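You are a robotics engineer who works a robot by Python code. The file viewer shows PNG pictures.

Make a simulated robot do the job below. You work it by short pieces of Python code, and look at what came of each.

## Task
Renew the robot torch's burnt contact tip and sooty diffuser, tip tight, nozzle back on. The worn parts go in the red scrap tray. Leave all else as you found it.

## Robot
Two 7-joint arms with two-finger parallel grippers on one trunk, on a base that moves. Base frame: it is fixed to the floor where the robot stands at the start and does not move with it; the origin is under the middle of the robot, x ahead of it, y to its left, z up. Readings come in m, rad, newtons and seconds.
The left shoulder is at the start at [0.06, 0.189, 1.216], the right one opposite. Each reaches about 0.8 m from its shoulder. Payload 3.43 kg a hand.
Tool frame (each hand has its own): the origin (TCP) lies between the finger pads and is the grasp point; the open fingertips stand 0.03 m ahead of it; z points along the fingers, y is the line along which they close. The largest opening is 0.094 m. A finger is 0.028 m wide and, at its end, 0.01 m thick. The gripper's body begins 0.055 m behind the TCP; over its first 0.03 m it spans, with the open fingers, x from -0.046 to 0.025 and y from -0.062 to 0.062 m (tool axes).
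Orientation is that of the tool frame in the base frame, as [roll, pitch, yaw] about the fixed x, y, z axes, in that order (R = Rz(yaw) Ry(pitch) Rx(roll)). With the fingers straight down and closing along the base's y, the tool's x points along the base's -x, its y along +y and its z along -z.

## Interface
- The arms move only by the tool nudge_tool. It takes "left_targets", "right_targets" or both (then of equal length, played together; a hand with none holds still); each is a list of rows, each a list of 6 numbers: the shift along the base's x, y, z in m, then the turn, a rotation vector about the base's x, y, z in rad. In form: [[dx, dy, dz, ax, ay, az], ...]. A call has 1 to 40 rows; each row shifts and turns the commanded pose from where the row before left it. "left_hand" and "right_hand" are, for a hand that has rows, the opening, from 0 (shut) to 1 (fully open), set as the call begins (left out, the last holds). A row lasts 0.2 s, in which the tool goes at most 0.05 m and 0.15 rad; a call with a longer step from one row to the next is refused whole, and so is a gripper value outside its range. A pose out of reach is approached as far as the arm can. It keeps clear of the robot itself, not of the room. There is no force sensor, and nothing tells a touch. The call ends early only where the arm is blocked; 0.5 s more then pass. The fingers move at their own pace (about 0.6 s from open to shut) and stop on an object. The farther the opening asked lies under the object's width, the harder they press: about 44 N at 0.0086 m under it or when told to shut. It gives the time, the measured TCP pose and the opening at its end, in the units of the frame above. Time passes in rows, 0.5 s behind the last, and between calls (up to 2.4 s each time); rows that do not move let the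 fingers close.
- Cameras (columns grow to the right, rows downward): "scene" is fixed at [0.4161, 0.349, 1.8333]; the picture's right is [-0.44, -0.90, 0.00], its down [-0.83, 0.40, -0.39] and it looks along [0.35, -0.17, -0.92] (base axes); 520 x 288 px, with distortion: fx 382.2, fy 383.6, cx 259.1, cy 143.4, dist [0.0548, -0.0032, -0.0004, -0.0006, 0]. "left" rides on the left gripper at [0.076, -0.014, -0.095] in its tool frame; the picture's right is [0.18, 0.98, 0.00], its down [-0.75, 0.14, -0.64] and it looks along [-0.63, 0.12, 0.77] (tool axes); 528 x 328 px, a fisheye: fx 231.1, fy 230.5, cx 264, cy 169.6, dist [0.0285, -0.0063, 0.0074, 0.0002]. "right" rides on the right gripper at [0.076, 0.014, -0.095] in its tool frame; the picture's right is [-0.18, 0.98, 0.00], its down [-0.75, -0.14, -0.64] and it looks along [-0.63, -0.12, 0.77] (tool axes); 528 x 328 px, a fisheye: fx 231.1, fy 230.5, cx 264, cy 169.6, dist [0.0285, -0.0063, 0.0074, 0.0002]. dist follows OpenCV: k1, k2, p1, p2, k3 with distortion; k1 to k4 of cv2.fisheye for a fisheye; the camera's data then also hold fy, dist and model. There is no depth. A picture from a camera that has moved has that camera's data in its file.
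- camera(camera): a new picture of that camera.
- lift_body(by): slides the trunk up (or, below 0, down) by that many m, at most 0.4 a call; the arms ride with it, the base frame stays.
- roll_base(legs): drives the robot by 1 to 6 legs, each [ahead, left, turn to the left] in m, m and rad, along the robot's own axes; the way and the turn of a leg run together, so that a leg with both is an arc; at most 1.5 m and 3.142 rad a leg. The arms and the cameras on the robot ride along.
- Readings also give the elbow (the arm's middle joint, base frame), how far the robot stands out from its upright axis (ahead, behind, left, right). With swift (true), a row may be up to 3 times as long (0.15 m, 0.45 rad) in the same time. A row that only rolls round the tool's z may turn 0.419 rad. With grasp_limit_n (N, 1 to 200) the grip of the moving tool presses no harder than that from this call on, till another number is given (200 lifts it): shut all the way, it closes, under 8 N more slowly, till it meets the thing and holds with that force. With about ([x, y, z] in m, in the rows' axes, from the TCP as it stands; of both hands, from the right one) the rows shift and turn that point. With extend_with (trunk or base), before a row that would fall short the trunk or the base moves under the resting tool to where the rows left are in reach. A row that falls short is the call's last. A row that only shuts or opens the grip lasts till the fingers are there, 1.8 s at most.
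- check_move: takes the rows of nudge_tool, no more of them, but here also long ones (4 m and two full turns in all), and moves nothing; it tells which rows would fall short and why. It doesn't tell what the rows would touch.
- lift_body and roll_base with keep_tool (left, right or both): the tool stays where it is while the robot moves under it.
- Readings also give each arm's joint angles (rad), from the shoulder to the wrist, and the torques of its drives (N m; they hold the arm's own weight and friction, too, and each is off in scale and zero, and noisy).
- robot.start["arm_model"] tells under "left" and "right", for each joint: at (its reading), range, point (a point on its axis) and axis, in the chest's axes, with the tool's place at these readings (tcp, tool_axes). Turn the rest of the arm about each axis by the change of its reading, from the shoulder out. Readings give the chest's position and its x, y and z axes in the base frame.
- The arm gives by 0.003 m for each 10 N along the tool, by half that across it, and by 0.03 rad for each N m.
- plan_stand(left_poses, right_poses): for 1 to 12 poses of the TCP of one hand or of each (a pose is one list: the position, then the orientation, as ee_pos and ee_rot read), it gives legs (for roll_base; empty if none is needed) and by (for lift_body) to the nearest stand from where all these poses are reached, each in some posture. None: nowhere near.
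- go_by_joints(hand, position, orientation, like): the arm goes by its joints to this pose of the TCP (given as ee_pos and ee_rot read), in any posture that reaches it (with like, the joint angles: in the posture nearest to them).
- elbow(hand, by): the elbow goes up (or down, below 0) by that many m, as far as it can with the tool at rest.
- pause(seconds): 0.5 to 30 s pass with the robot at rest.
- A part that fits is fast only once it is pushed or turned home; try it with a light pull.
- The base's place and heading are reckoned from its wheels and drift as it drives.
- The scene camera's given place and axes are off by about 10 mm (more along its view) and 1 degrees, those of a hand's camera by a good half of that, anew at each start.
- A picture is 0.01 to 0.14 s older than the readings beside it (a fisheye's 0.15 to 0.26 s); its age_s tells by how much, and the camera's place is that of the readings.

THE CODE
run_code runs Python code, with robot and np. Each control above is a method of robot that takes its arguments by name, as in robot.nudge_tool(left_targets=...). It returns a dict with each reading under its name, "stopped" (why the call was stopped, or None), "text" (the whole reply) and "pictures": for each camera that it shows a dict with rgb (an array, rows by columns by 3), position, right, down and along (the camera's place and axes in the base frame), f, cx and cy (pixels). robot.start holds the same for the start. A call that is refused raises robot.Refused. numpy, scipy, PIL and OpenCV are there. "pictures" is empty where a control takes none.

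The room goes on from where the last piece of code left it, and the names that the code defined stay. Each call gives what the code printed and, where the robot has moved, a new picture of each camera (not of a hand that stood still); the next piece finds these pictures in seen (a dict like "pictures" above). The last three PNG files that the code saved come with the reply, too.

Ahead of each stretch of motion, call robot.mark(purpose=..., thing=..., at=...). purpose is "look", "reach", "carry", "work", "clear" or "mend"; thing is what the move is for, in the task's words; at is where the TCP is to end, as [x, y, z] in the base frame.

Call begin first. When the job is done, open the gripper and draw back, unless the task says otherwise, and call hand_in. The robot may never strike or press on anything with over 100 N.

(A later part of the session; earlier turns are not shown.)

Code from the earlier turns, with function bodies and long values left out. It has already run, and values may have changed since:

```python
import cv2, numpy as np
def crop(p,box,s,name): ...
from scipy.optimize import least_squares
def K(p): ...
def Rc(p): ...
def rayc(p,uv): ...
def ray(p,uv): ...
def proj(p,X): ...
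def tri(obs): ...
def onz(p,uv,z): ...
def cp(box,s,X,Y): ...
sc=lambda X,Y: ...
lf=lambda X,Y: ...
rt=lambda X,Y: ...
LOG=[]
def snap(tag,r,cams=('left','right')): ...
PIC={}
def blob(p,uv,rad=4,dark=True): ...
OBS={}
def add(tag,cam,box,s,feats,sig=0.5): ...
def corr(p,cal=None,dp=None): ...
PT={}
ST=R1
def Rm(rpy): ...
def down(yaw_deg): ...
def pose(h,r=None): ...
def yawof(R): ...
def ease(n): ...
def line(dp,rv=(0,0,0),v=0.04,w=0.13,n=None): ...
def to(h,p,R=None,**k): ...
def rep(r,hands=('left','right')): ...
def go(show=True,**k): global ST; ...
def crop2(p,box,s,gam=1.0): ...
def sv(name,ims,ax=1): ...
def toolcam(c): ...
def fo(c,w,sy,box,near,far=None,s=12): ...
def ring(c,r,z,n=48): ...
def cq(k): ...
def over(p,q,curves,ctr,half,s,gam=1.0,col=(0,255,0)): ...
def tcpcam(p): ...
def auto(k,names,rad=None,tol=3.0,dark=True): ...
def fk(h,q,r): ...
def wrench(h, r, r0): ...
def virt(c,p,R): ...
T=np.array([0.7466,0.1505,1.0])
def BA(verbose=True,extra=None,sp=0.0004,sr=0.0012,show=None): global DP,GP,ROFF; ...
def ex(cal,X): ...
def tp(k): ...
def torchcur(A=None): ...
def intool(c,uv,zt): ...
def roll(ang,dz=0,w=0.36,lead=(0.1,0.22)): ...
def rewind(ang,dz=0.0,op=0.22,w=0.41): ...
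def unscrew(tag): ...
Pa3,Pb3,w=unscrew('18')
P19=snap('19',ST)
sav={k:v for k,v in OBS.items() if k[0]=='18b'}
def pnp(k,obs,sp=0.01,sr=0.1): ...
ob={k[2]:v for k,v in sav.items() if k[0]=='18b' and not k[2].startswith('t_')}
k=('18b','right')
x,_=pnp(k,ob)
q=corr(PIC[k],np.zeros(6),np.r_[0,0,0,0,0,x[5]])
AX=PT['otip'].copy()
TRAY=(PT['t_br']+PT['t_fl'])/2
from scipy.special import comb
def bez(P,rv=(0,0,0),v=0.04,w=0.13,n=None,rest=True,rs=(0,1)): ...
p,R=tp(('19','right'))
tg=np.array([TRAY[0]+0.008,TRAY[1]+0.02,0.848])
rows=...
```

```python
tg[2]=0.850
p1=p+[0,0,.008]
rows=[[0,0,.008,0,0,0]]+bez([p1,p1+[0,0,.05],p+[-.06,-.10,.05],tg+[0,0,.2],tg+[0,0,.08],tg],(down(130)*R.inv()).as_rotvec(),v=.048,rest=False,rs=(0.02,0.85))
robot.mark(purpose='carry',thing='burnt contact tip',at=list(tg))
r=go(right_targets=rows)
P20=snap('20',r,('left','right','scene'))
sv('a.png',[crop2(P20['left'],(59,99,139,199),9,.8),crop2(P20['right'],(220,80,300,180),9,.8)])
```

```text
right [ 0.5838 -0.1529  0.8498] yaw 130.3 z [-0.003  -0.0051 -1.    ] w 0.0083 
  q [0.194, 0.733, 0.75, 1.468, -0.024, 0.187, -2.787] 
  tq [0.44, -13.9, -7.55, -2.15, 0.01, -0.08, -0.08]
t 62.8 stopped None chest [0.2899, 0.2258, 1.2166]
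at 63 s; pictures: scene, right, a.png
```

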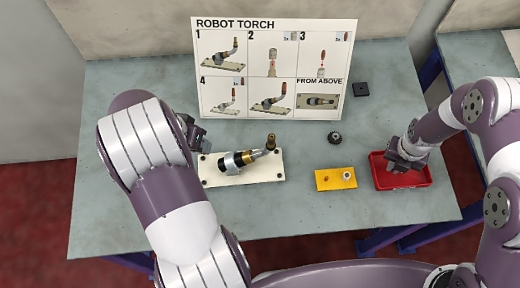

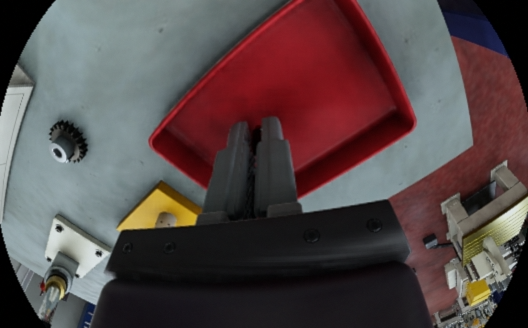

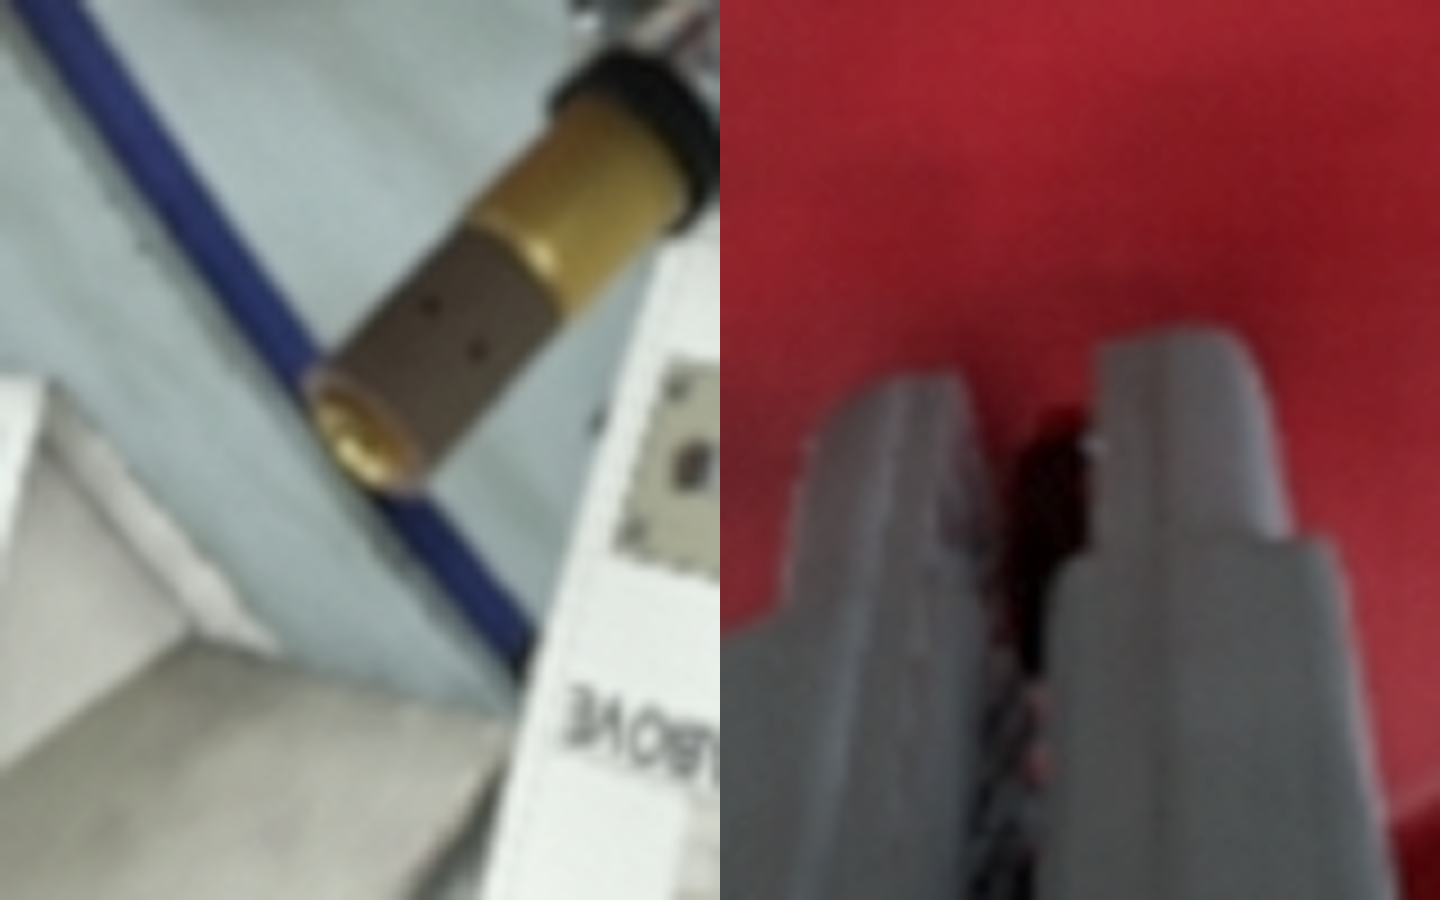

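```python
robot.mark(purpose='clear',thing='burnt contact tip',at=[tg[0],tg[1],0.85])
r=go(right_targets=[[0]*6]*2,right_hand=0.4)
p,R=pose('right'); p=p+[-.002,-.0005,-.0008]
tg=np.array([AX[0],AX[1],1.045])
rows=bez([p,p+[0,0,.10],p+[0,0,.24],tg+[-.05,-.09,.06],tg+[0,0,.05],tg],(down(175)*R.inv()).as_rotvec(),v=.048,rs=(0.1,0.9))
print(len(rows),p+np.cumsum(np.array(rows)[:,:3],0))
robot.mark(purpose='reach',thing='sooty diffuser',at=list(tg))
r=go(right_targets=rows)
P21=snap('21',r); print(tp(('21','right'))[0]); RR21=r
def torchcur(A=None):
    A=AX if A is None else A
    return [ring(A,.0088,.9995),ring(A,.0088,.972),ring(A,.013,.945)]
sv('a.png',[over(P21['left'],cq(('8','left')),torchcur(),T,(40,50),9,.8),over(P21['right'],cq(('21','right')),torchcur(),T,(40,50),9,.7)])
```

```text
right [ 0.5838 -0.1525  0.85  ] yaw 129.9 z [-0.0036 -0.0044 -1.    ] w 0.0373 
  q [0.192, 0.733, 0.75, 1.47, -0.026, 0.188, -2.777] 
  tq [0.49, -13.45, -7.5, -2.41, -0.04, 0.01, -0.04]
t 63.6 stopped None chest [0.2898, 0.2258, 1.2166]
16 [[ 0.5818 -0.153   0.8624]
 [ 0.5821 -0.1524  0.8842]
 [ 0.5835 -0.1497  0.9133]
 [ 0.5875 -0.1422  0.9475]
 [ 0.5957 -0.1269  0.9833]
 [ 0.6087 -0.1023  1.0163]
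 [ 0.6259 -0.0702  1.0431]
 [ 0.6454 -0.0335  1.0627]
 [ 0.6659  0.0047  1.0756]
 [ 0.6861  0.0423  1.0825]
 [ 0.705   0.0775  1.0841]
 [ 0.7217  0.1083  1.0807]
 [ 0.735   0.1327  1.0718]
 [ 0.7427  0.1469  1.0576]
 [ 0.7443  0.1497  1.045 ]
 [ 0.7443  0.1497  1.045 ]]
right [0.7481 0.1495 1.0457] yaw 174.8 z [-0.0021 -0.0014 -1.    ] w 0.0373 
  q [-0.597, 0.651, 0.365, 1.244, -0.002, 0.88, -2.798] 
  tq [0.62, -15.68, -10.07, -4.98, -0.05, -0.02, -0.04]
t 67.7 stopped None chest [0.288, 0.2284, 1.2164]
[0.7458 0.1491 1.0452]
box (np.int64(59), np.int64(100)) s 9
box (np.int64(216), np.int64(75)) s 9
at 68 s; pictures: scene, right, a.png
```

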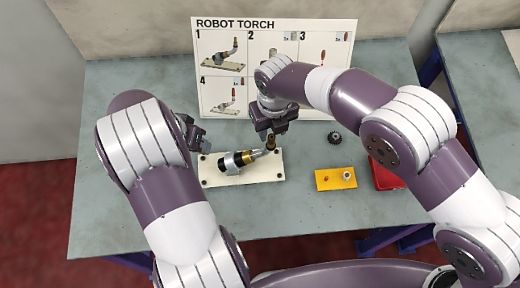

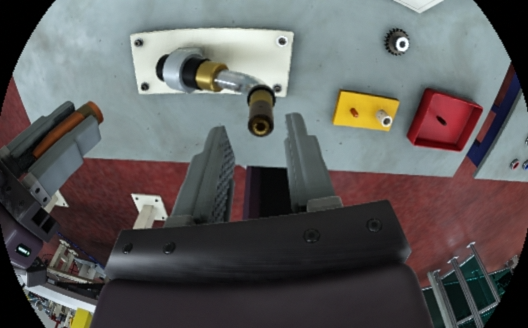

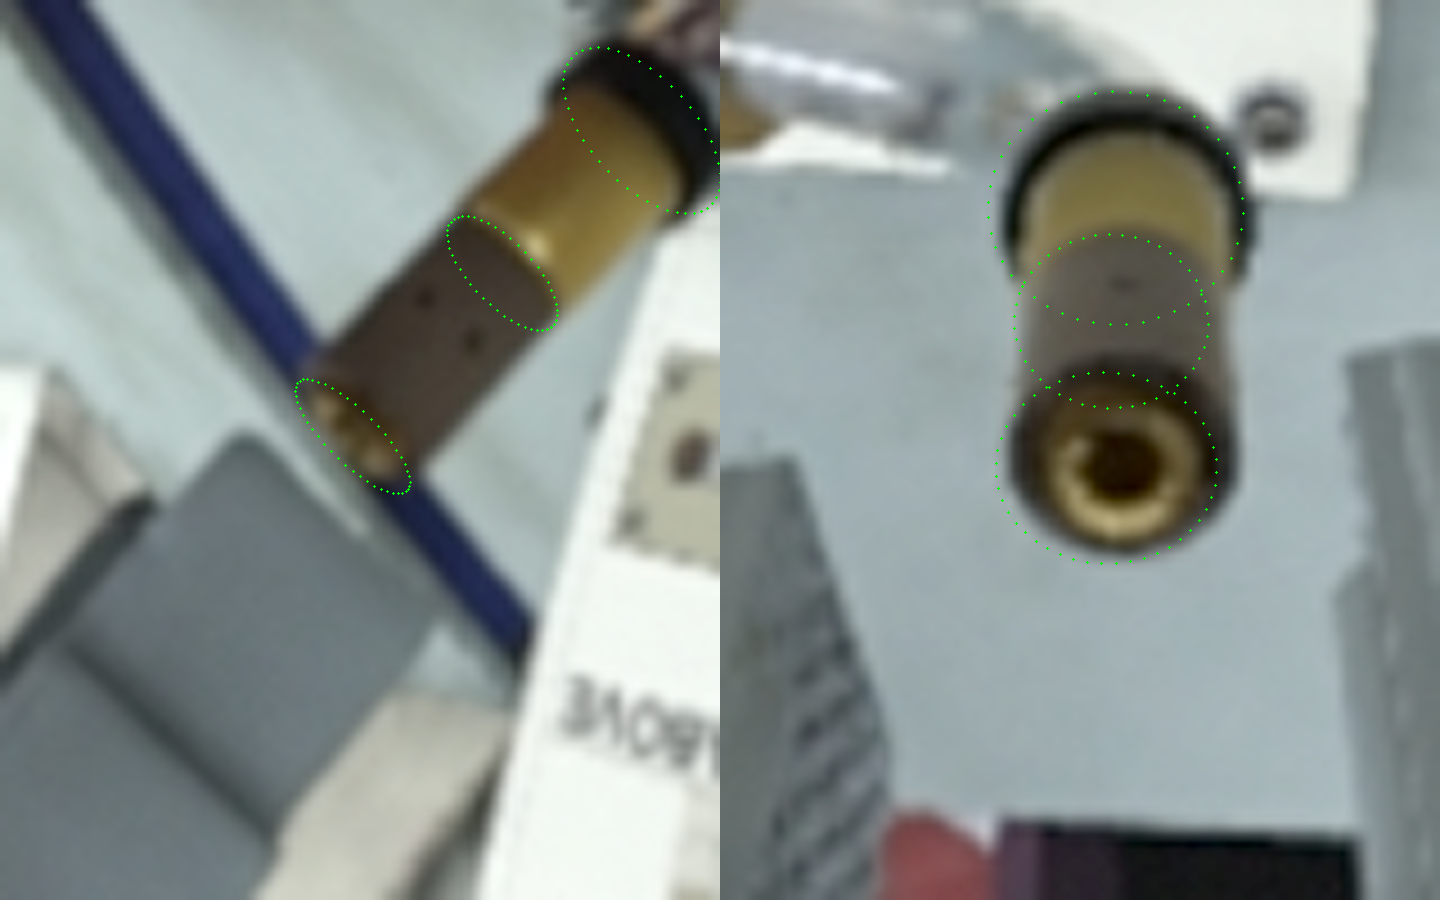

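```python
k=('21','right'); p,R=tp(k)
a=intool('right',cp((216-80,75),9,1124,456),p[2]-0.9995); print(a); d=R.apply(a); print(d,AX-p)
add('21','right',(216-80,75),9,dict(dtop=(1124,456),hole=(1122,467)),0.3)
rv=(down(175)*R.inv()).as_rotvec()
tg=np.array([AX[0],AX[1],1.011])
dz=tg[2]-p[2]
robot.mark(purpose='reach',thing='sooty diffuser',at=list(tg))
r=go(right_targets=[[d[0]*.7,d[1]*.7,dz*.3,*rv],[d[0]*.3,d[1]*.3,dz*.45,0,0,0],[0,0,dz*.25,0,0,0],[0]*6],right_hand=0.3)
P22=snap('22',r); print(tp(('22','right'))[0]); RR22=r
sv('a.png',[over(P22['left'],cq(('8','left')),torchcur(),T,(40,50),9,.8),over(P22['right'],cq(('22','right')),torchcur(),T,(40,50),9,.7)])
```

```text
[-0.0004  0.0012  0.0457]
[-0.0006 -0.0012 -0.0457] [-0.0015  0.0006 -0.0241]
right [0.7464 0.1479 1.0116] yaw 175.0 z [-0.0014  0.0067 -1.    ] w 0.0285 
  q [-0.59, 0.698, 0.396, 1.239, 0.009, 0.803, -2.81] 
  tq [0.19, -15.23, -10.1, -5.12, -0.06, -0.06, 0.01]
t 68.9 stopped None chest [0.2879, 0.2283, 1.2164]
[0.7449 0.1465 1.0123]
box (np.int64(59), np.int64(100)) s 9
box (np.int64(211), np.int64(101)) s 9
at 69 s; pictures: scene, right, a.png
```

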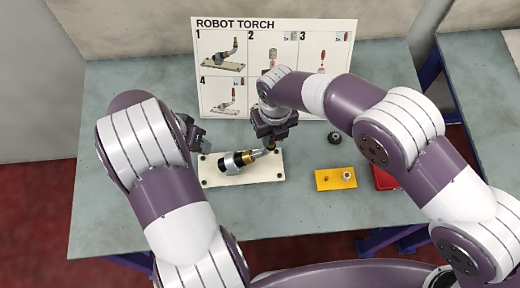

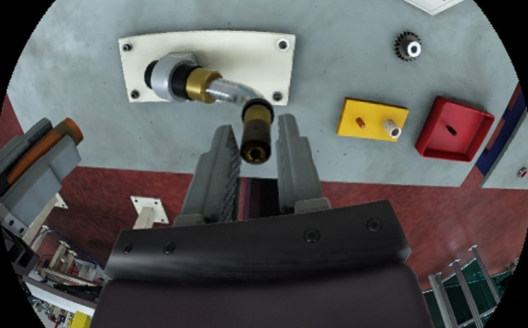

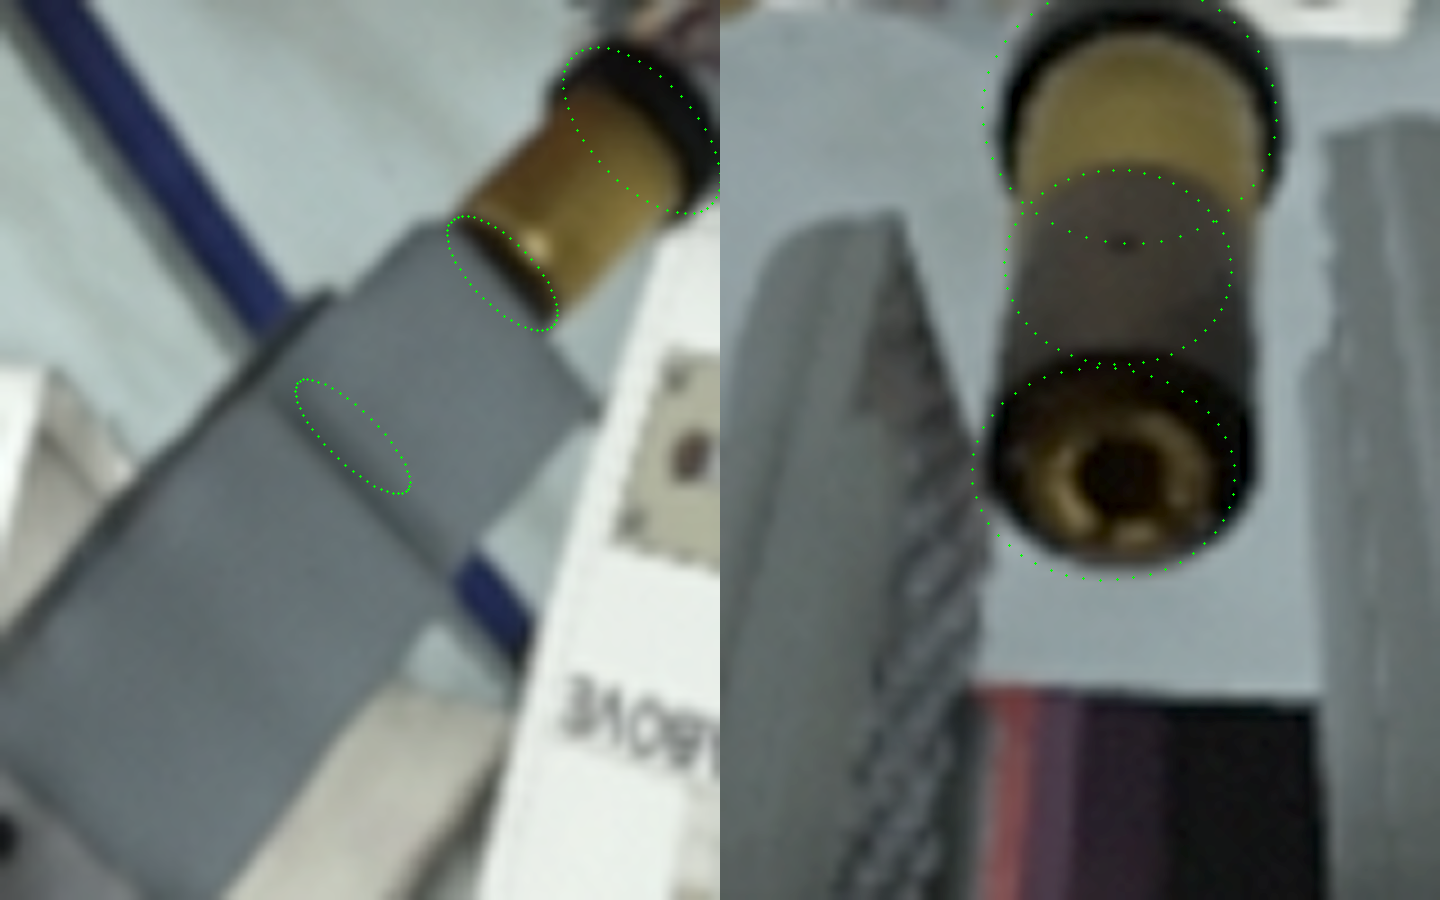

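```python
k=('22','right'); p,R=tp(k)
a=intool('right',cp((211-80,101),9,1120,459),p[2]-0.9995); print(a); d=R.apply(a); print(d,AX-p)
add('22','right',(211-80,101),9,dict(dtop=(1120,459),hole=(1120,475)),0.3)
r=go(right_targets=[[d[0],d[1],0,0,0,0],[0]*6,[0]*6],right_hand=0.0,grasp_limit_n=20)
P23=snap('23',r); print(tp(('23','right'))[0],wrench('right',r,RR22)); RR23=r
robot.mark(purpose='work',thing='sooty diffuser',at=[AX[0],AX[1],1.017])
r=go(right_targets=[[0,0,.003,0,0,0]]*2)
P24=snap('24',r); print(tp(('24','right'))[0],wrench('right',r,RR22))
sv('a.png',[crop2(P23['left'],(59,99,139,199),9,.8),crop2(P24['left'],(59,99,139,199),9,.8)])
sv('b.png',[crop2(P23['right'],(220,80,300,180),9,.7),crop2(P24['right'],(220,80,300,180),9,.7)])
```

```text
[ 0.0004 -0.0016  0.0128]
[ 0.0006  0.0016 -0.0128] [-0.0006  0.0032  0.0088]
right [0.7464 0.1505 1.0129] yaw 175.0 z [ 0.004   0.0002 -1.    ] w 0.0183 
  q [-0.597, 0.7, 0.394, 1.237, 0.0, 0.803, -2.8] 
  tq [0.07, -15.44, -10.45, -5.22, -0.07, -0.04, 0.02]
t 69.8 stopped None chest [0.288, 0.2283, 1.2164]
[0.745  0.1496 1.0113] [ 0.0416  0.2797  0.654  -0.0847  0.0231 -0.0103]
right [0.7461 0.1514 1.0188] yaw 175.0 z [ 0.0019 -0.0018 -1.    ] w 0.0183 
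  q [-0.597, 0.691, 0.389, 1.239, 0.0, 0.817, -2.798] 
  tq [0.46, -15.93, -10.27, -5.0, 0.1, -0.08, -0.06]
t 70.5 stopped None chest [0.2879, 0.2283, 1.2164]
[0.7447 0.1479 1.0175] [-2.0328 -1.2004  1.1889  0.5222 -0.3618  0.0707]
at 71 s; pictures: scene, right, a.png, b.png
```

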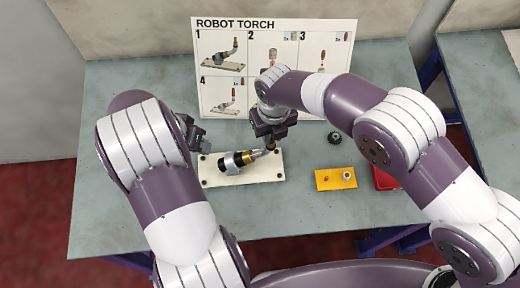

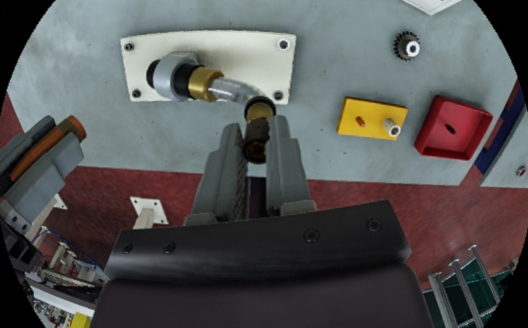

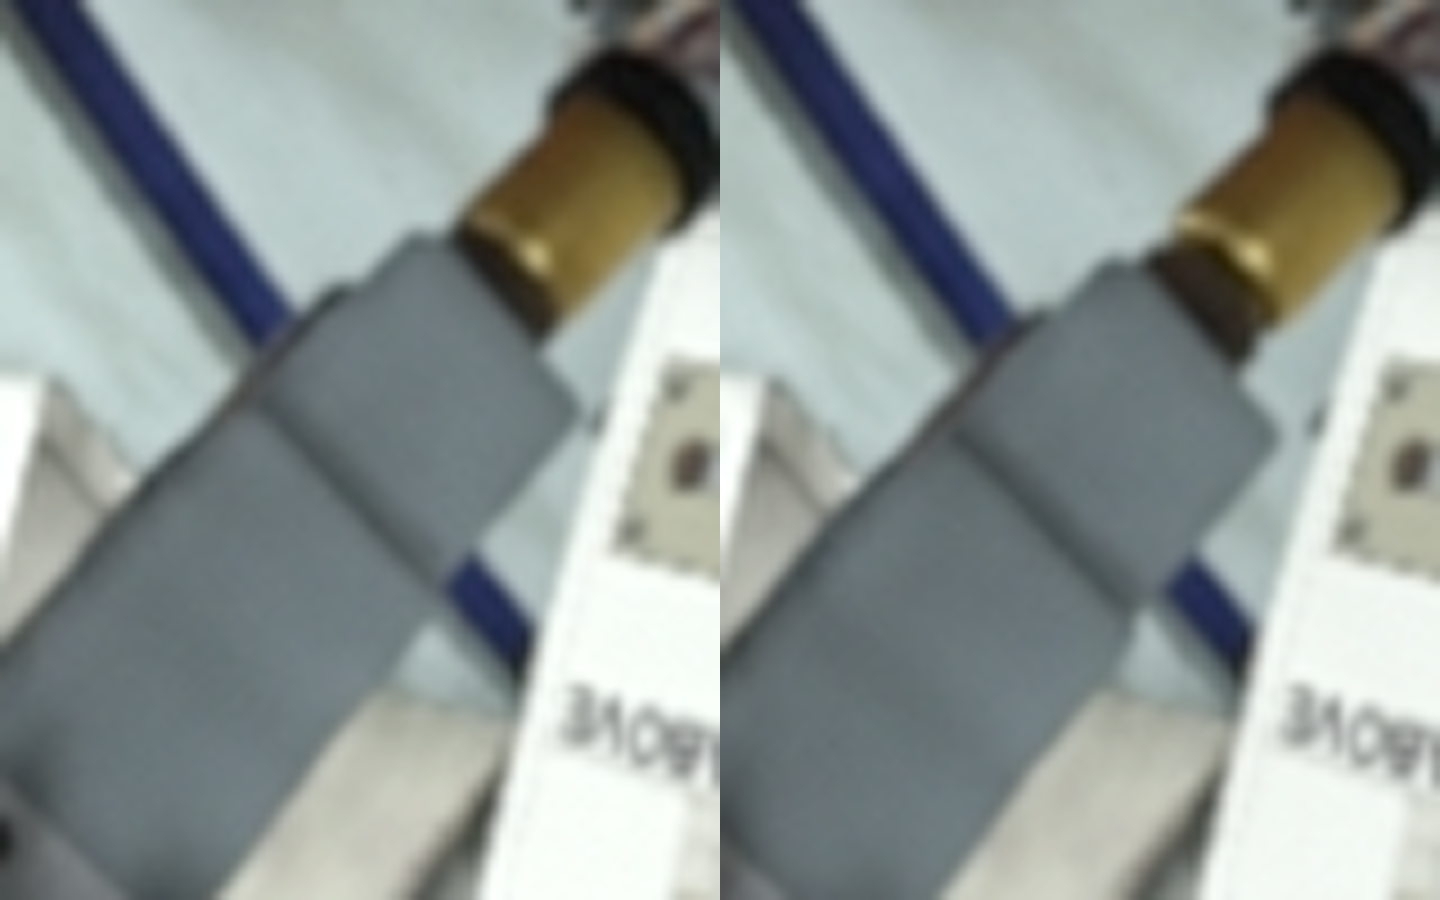

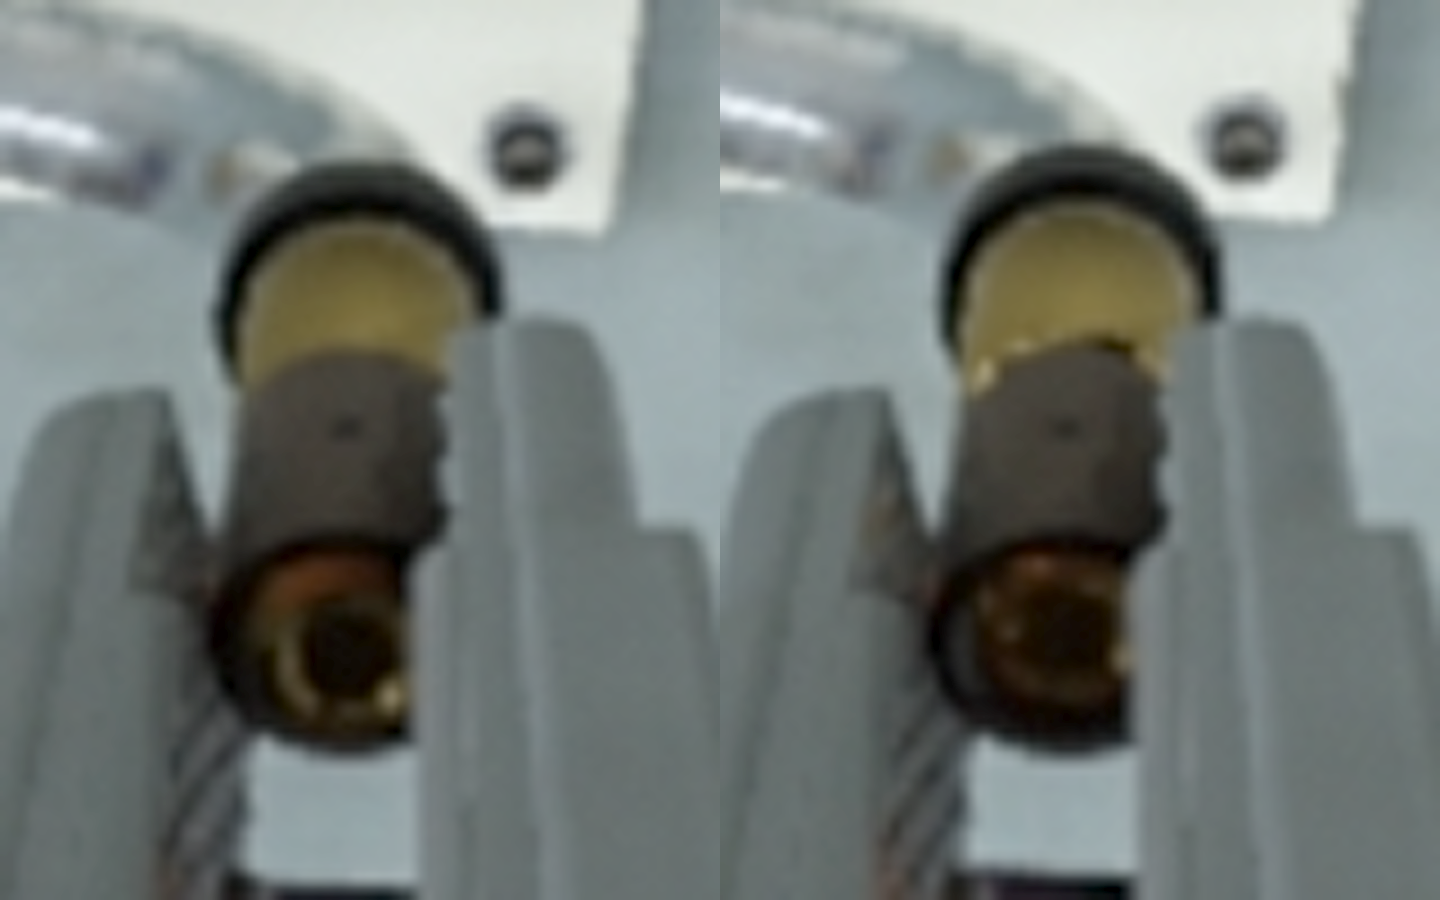

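```python
tipl=onz(cq(('22','right')),(452.5,130.5),0.807); print('old tip lies at',tipl,TRAY)
robot.mark(purpose='work',thing='sooty diffuser',at=[AX[0],AX[1],1.048])
r=go(right_targets=[[0,0,.008,0,0,0],[0,0,.013,0,0,0],[0,0,.009,0,0,0]])
P25=snap('25',r); p,R=tp(('25','right')); print(p)
sv('a.png',[crop2(P25['left'],(59,99,139,199),9,.8),crop2(P25['right'],(220,80,300,180),9,.7)])
```

```text
old tip lies at [ 0.5701 -0.1713  0.807 ] [ 0.5734 -0.173   0.8263]
right [0.7474 0.1508 1.0498] yaw 175.0 z [ 0.002   0.0004 -1.    ] w 0.0183 
  q [-0.597, 0.644, 0.361, 1.246, 0.0, 0.885, -2.8] 
  tq [0.65, -15.18, -10.39, -5.4, -0.04, 0.07, -0.08]
t 71.5 stopped None chest [0.2878, 0.2283, 1.2164]
[0.7455 0.1492 1.0492]
at 72 s; pictures: scene, right, a.png
```

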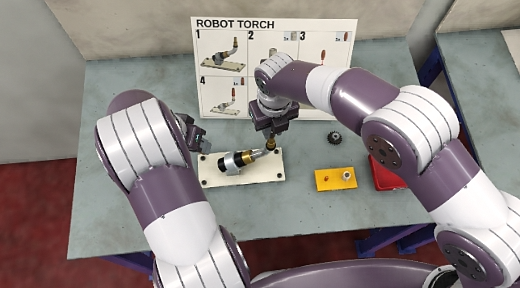

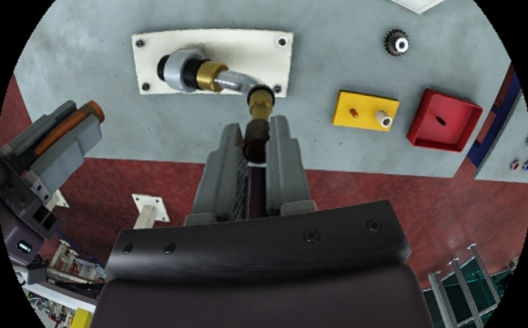

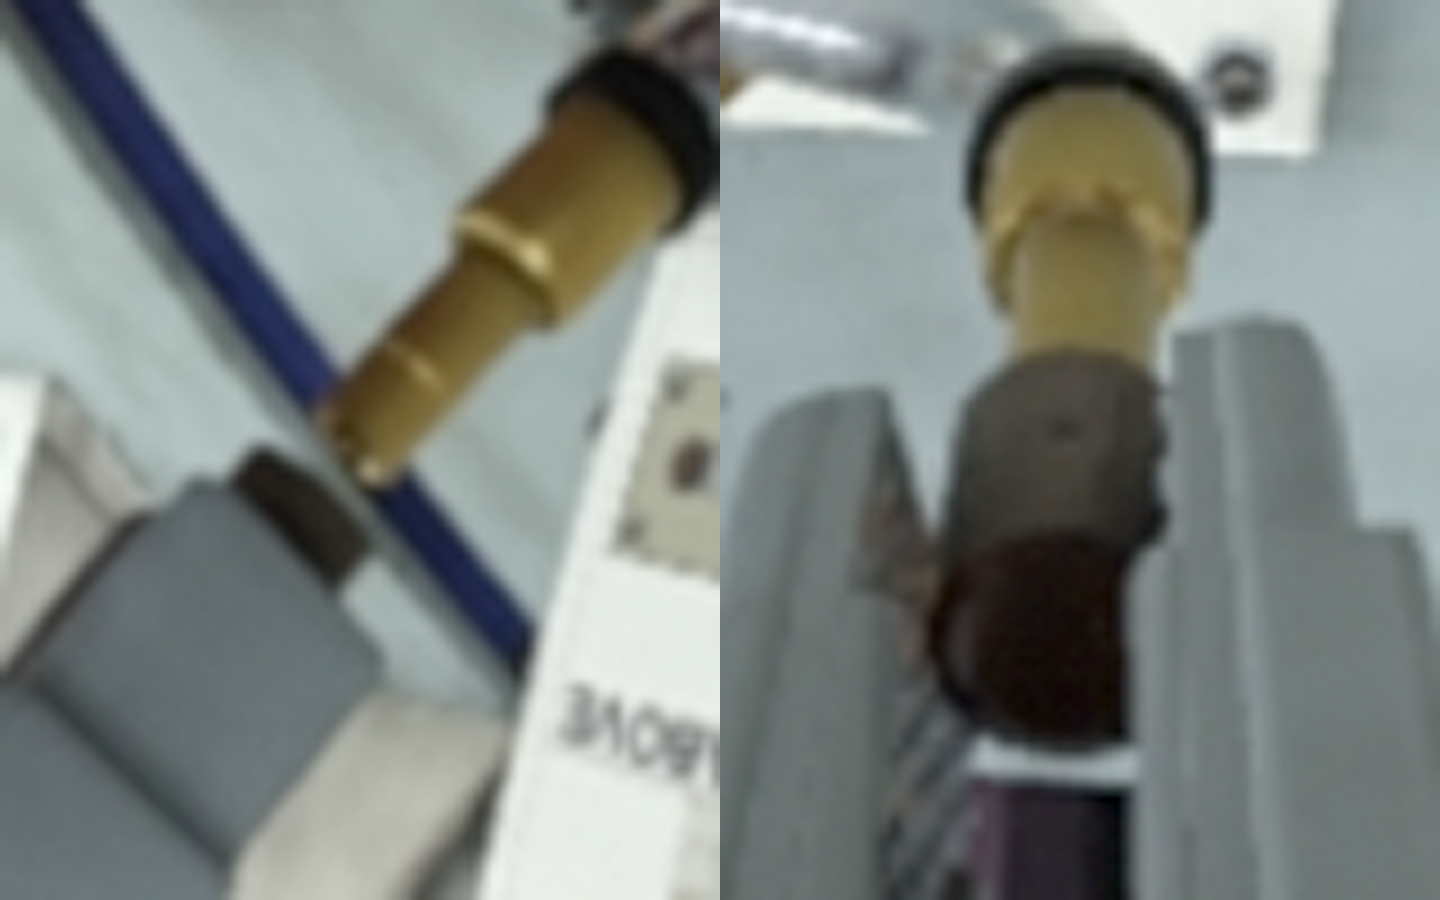

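```python
tg=np.array([0.570,-0.141,0.8475])
rows=bez([p,p+[0,0,.02],p+[-.06,-.10,.035],tg+[0,0,.2],tg+[0,0,.08],tg],(down(132)*R.inv()).as_rotvec(),v=.048,rest=False,rs=(0.02,0.85))
print(p+np.cumsum(np.array(rows)[:,:3],0))
robot.mark(purpose='carry',thing='sooty diffuser',at=list(tg))
r=go(right_targets=rows)
print(wrench('right',r,LOG[[i for i,l in enumerate(LOG) if abs(l[1]['t']-62.8)<.06][0]][1]))
P26=snap('26',r)
sv('a.png',[crop2(P26['left'],(59,99,139,199),9,.8),crop2(P26['right'],(220,80,300,180),9,.8)])
```

```text
[[ 0.7406  0.1411  1.0576]
 [ 0.7293  0.1223  1.0625]
 [ 0.7138  0.0965  1.0642]
 [ 0.6951  0.0656  1.0625]
 [ 0.6742  0.031   1.0567]
 [ 0.6522 -0.0054  1.0462]
 [ 0.6302 -0.0417  1.0302]
 [ 0.6097 -0.0756  1.0081]
 [ 0.5924 -0.1041  0.9798]
 [ 0.5801 -0.1244  0.9467]
 [ 0.5733 -0.1356  0.913 ]
 [ 0.5706 -0.14    0.8834]
 [ 0.57   -0.1409  0.8609]
 [ 0.57   -0.141   0.8475]]
right [ 0.5724 -0.1393  0.8478] yaw 132.2 z [ 0.0002 -0.0026 -1.    ] w 0.0183 
  q [0.182, 0.703, 0.787, 1.513, -0.012, 0.134, -2.82] 
  tq [0.05, -13.4, -7.13, -1.82, -0.06, 0.01, -0.01]
t 75.4 stopped None chest [0.2896, 0.2267, 1.2171]
[-0.0199  1.2376 -0.8438 -0.8649  0.4433 -0.0606]
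at 75 s; pictures: scene, right, a.png
```

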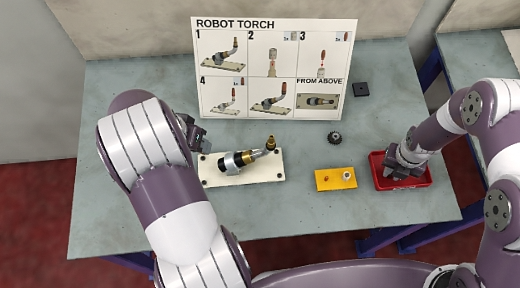

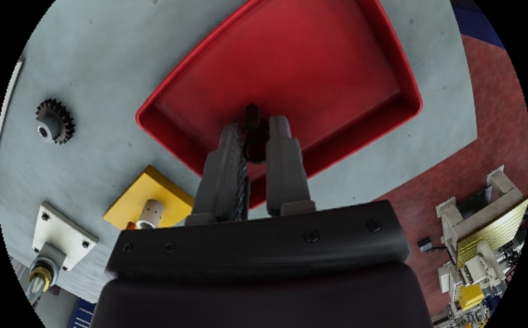

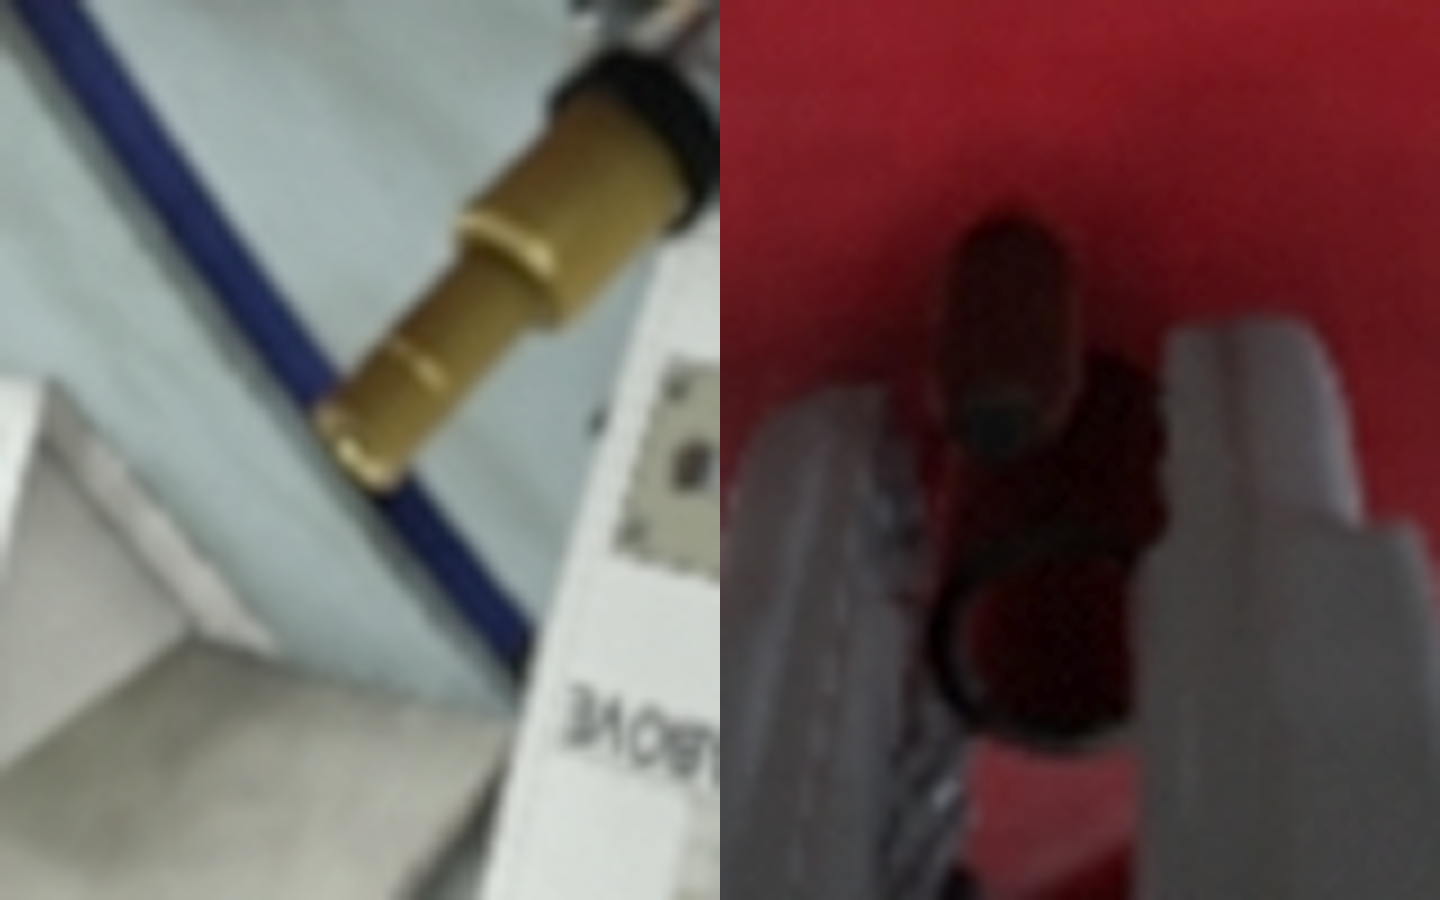

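```python
robot.mark(purpose='clear',thing='sooty diffuser',at=list(tg))
r=go(right_targets=[[0]*6]*2,right_hand=0.34)
p,R=pose('right'); p=p+[-.002,-.0007,-.0007]
D=PT['diff'].copy(); tg=D+[0,0,0.046]
rows=bez([p,p+[0,0,.07],p+[0,0,.085],tg+[0,0,.035],tg],(down(155)*R.inv()).as_rotvec(),v=.045,rs=(0.25,0.95))
print(len(rows),p+np.cumsum(np.array(rows)[:,:3],0))
robot.mark(purpose='reach',thing='new diffuser',at=list(tg))
r=go(right_targets=rows)
P27=snap('27',r); print(tp(('27','right'))[0]); RR27=r
def dcur(D): return [ring(D,.009,D[2]),ring(D,.009,D[2]-.028)]
sv('a.png',[over(P27['right'],cq(('27','right')),dcur(D),D,(40,50),9,.9)])
sv('b.png',[crop2(P27['right'],(130,0,400,200),5,.9)])
```

```text
right [ 0.5724 -0.1389  0.8481] yaw 132.2 z [-0.0012 -0.0011 -1.    ] w 0.032 
  q [0.18, 0.703, 0.787, 1.515, -0.016, 0.136, -2.815] 
  tq [0.48, -13.01, -7.26, -2.11, -0.04, 0.01, -0.03]
t 76.2 stopped None chest [0.2895, 0.2267, 1.2171]
8 [[ 0.5704 -0.1395  0.8621]
 [ 0.5715 -0.1369  0.889 ]
 [ 0.5797 -0.1164  0.9136]
 [ 0.5933 -0.0823  0.9162]
 [ 0.6058 -0.0511  0.9085]
 [ 0.6146 -0.0292  0.8954]
 [ 0.617  -0.0231  0.8827]
 [ 0.617  -0.0231  0.8827]]
right [ 0.6171 -0.0241  0.8839] yaw 155.0 z [-0.0026  0.0063 -1.    ] w 0.032 
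  q [-0.187, 0.602, 0.759, 1.58, 0.019, 0.201, -2.878] 
  tq [0.77, -12.63, -7.4, -2.55, -0.05, -0.07, -0.03]
t 78.1 stopped None chest [0.2898, 0.2272, 1.2171]
[ 0.6164 -0.025   0.8827]
box (np.int64(216), np.int64(75)) s 9
at 78 s; pictures: scene, right, a.png, b.png
```

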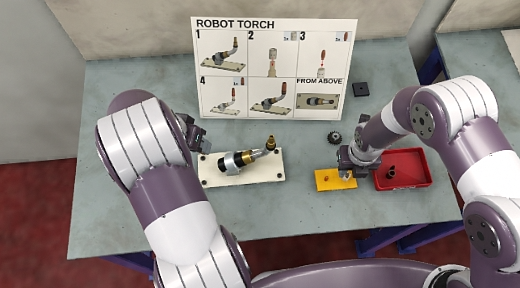

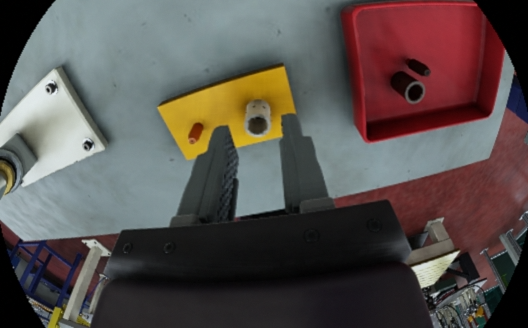

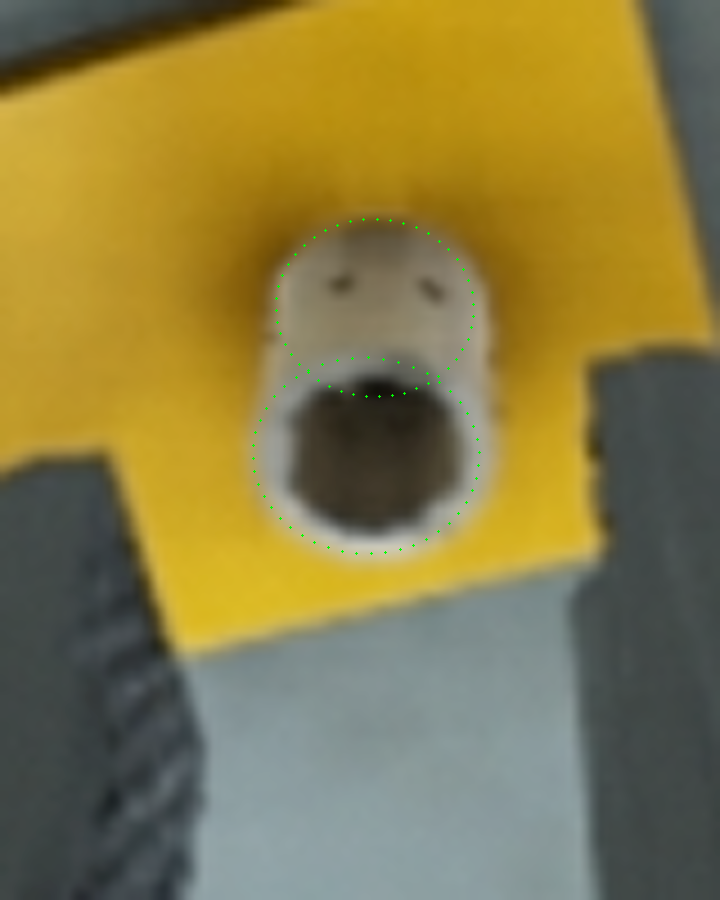

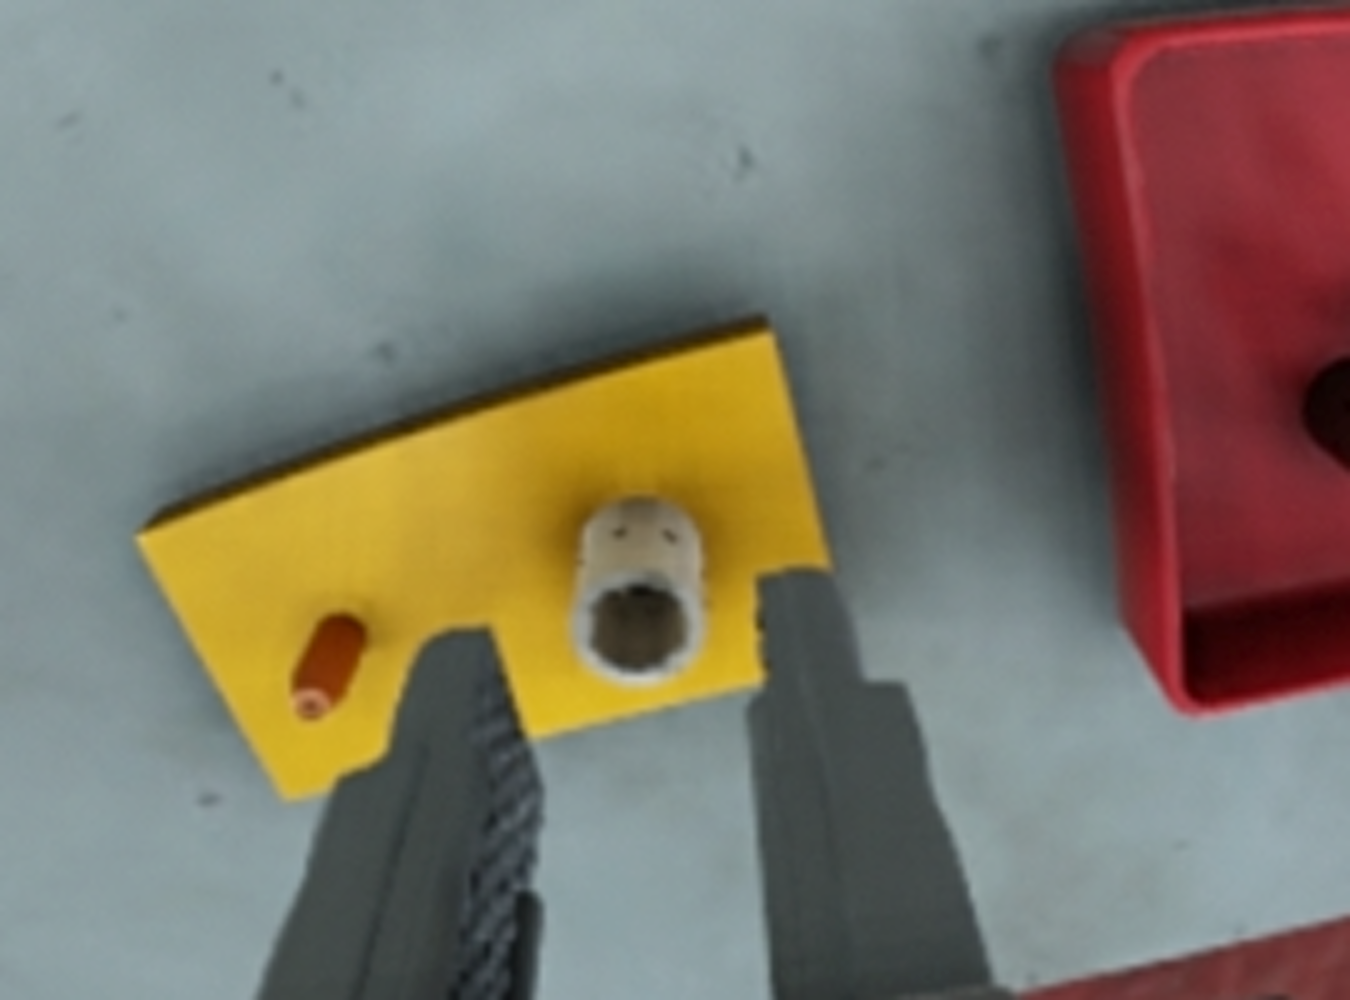

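```python
add('27','right',(216,75),9,dict(diff=(375,456)),0.3)
add('27','right',(130,0),5,dict(tip=(311,705),y_bl=(136,537),y_br=(773,329),y_fl=(285,801),s2=(208,799,3),s5=(387,352,3),s6=(745,159,3)))
BA(extra=ex,show=['otip','dtop','hole','diff','tip','y_bl','y_br'])
AX=PT['dtop'].copy(); D=PT['diff'].copy()
k=('27','right'); p,R=tp(k); print(p,DP[k])
a=intool('right',cp((216,75),9,375,456),p[2]-D[2]); d=R.apply(a); print(a,d,D-p)
```

```text
cost 231.14174726416206 n 555 212
L [ 0.0024 -0.0014  0.0015 -0.0068  0.0018 -0.0008] [0.0002 0.0006 0.0008 0.0014 0.0013 0.0011]
R [ 0.0045  0.0009 -0.0052 -0.0006 -0.0041  0.0069] [0.0002 0.0006 0.0008 0.0012 0.0011 0.0011]
G [ 0.0134  0.0297 -0.0004  0.0009  0.0243 -0.0652  0.0214  0.039 ] LOFF [-0.002  -0.0012 -0.0007]
diff [ 0.6166 -0.0234  0.8368] [0.4 0.3 1. ]
dtop [0.7445 0.1489 0.9989] [0.3 0.3 1. ]
hole [0.7444 0.1488 1.0006] [1.7 0.7 2.9]
otip [0.7442 0.149  1.0208] [0.3 0.3 1. ]
tip [0.6353 0.0274 0.8331] [0.3 0.4 1.1]
y_bl [0.673  0.0429 0.8109] [0.3 0.4 1.1]
y_br [ 0.6353 -0.0613  0.8107] [0.4 0.4 1.2]
{('0', 'left'): {'y_fr': [-1.0, -0.0]}, ('0', 'scene'): {'t_fl': [1.5, -1.4]}, ('1', 'left'): {'noz': [-0.8, -0.1]}, ('18b', 'right'): {'y_fl': [-0.8, -0.5], 't_fl': [-1.6, 0.1]}, ('7', 'right'): {'otip': [-0.4, 0.8], 'dtop': [-1.5, -0.1]}, ('8', 'right'): {'fl': [-0.8, -0.0], 'y_bl': [1.2, 0.5]}}
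[ 0.6163 -0.0248  0.8829] [-0.      0.0002  0.0002  0.0005  0.0002  0.0008]
[-0.0004 -0.0012  0.0461] [ 0.0001  0.0014 -0.0461] [ 0.0003  0.0014 -0.0461]
at 78 s; pictures: none, as the robot has not moved
```

```python
tg=D+[0,0,0.0125]; dz=tg[2]-p[2]
rv=(down(155)*R.inv()).as_rotvec()*0.4
robot.mark(purpose='reach',thing='new diffuser',at=list(tg))
r=go(right_targets=[[d[0]*.6,d[1]*.6,dz*.3,*rv],[0,0,dz*.45,0,0,0],[0,0,dz*.25,0,0,0],[0]*6])
P28=snap('28',r); print(tp(('28','right'))[0]); RR28=r
sv('a.png',[over(P28['right'],cq(('28','right')),dcur(D),D,(40,50),9,.8)])
```

```text
right [ 0.6185 -0.0215  0.8485] yaw 155.0 z [-0.0008  0.0054 -1.    ] w 0.032 
  q [-0.19, 0.709, 0.777, 1.504, 0.033, 0.15, -2.89] 
  tq [0.83, -13.54, -7.11, -1.86, 0.04, -0.08, -0.07]
t 79.2 stopped None chest [0.2891, 0.2262, 1.217]
[ 0.6157 -0.0214  0.8475]
box (np.int64(220), np.int64(101)) s 9
at 79 s; pictures: scene, right, a.png
```

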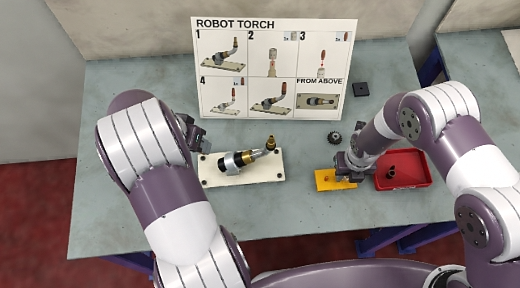

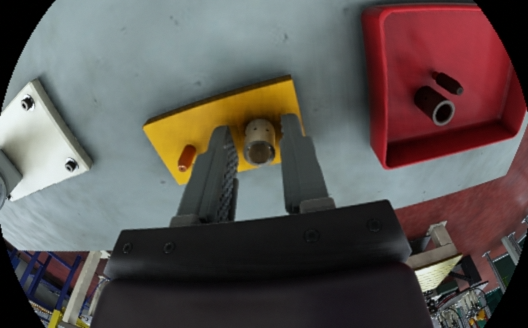

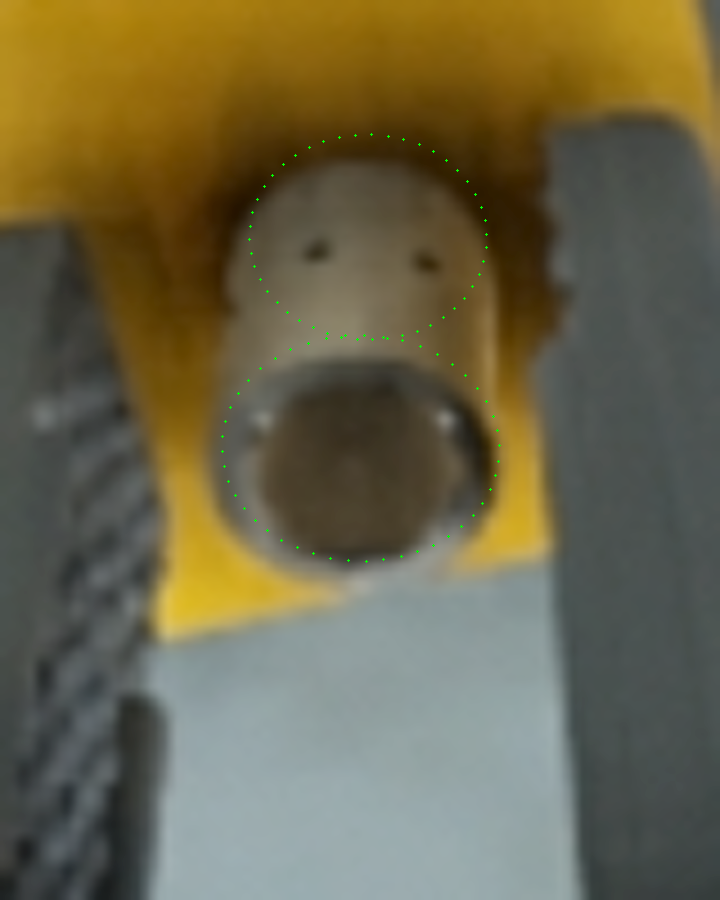

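```python
add('28','right',(220,101),9,dict(diff=(356,472)),0.3)
k=('28','right'); p,R=tp(k)
for zt in (0.0107,0.0118,0.013): print(intool('right',cp((220,101),9,356,472),zt))
print('old',intool('right',cp((220,80),9,345,642),0.0125))
a=intool('right',cp((220,101),9,356,472),0.0115); d=R.apply(a); print(d)
r=go(right_targets=[[d[0]*.7,d[1]*.7,0,0,0,0],[0]*6,[0]*6],right_hand=0.0,grasp_limit_n=20)
P29=snap('29',r); print(tp(('29','right'))[0],wrench('right',r,RR28)); RR29=r
sv('a.png',[crop2(P23['right'],(220,80,300,180),9,.7),crop2(P29['right'],(220,80,300,180),9,.7)])
```

```text
[0.0002 0.0009 0.0107]
[-0.0006  0.0007  0.0118]
[-0.0015  0.0005  0.013 ]
old [0.0006 0.0002 0.0125]
[-0.0007 -0.0005 -0.0115]
right [ 0.6187 -0.0217  0.8483] yaw 155.0 z [ 0.0015  0.0033 -1.    ] w 0.0184 
  q [-0.192, 0.71, 0.777, 1.504, 0.007, 0.148, -2.862] 
  tq [0.83, -13.56, -7.13, -1.93, -0.13, -0.01, 0.01]
t 80.8 stopped None chest [0.2891, 0.2262, 1.217]
[ 0.6161 -0.0226  0.847 ] [ 0.4216 -0.2442  0.0132 -1.2853  0.3686 -0.066 ]
at 81 s; pictures: scene, right, a.png
```

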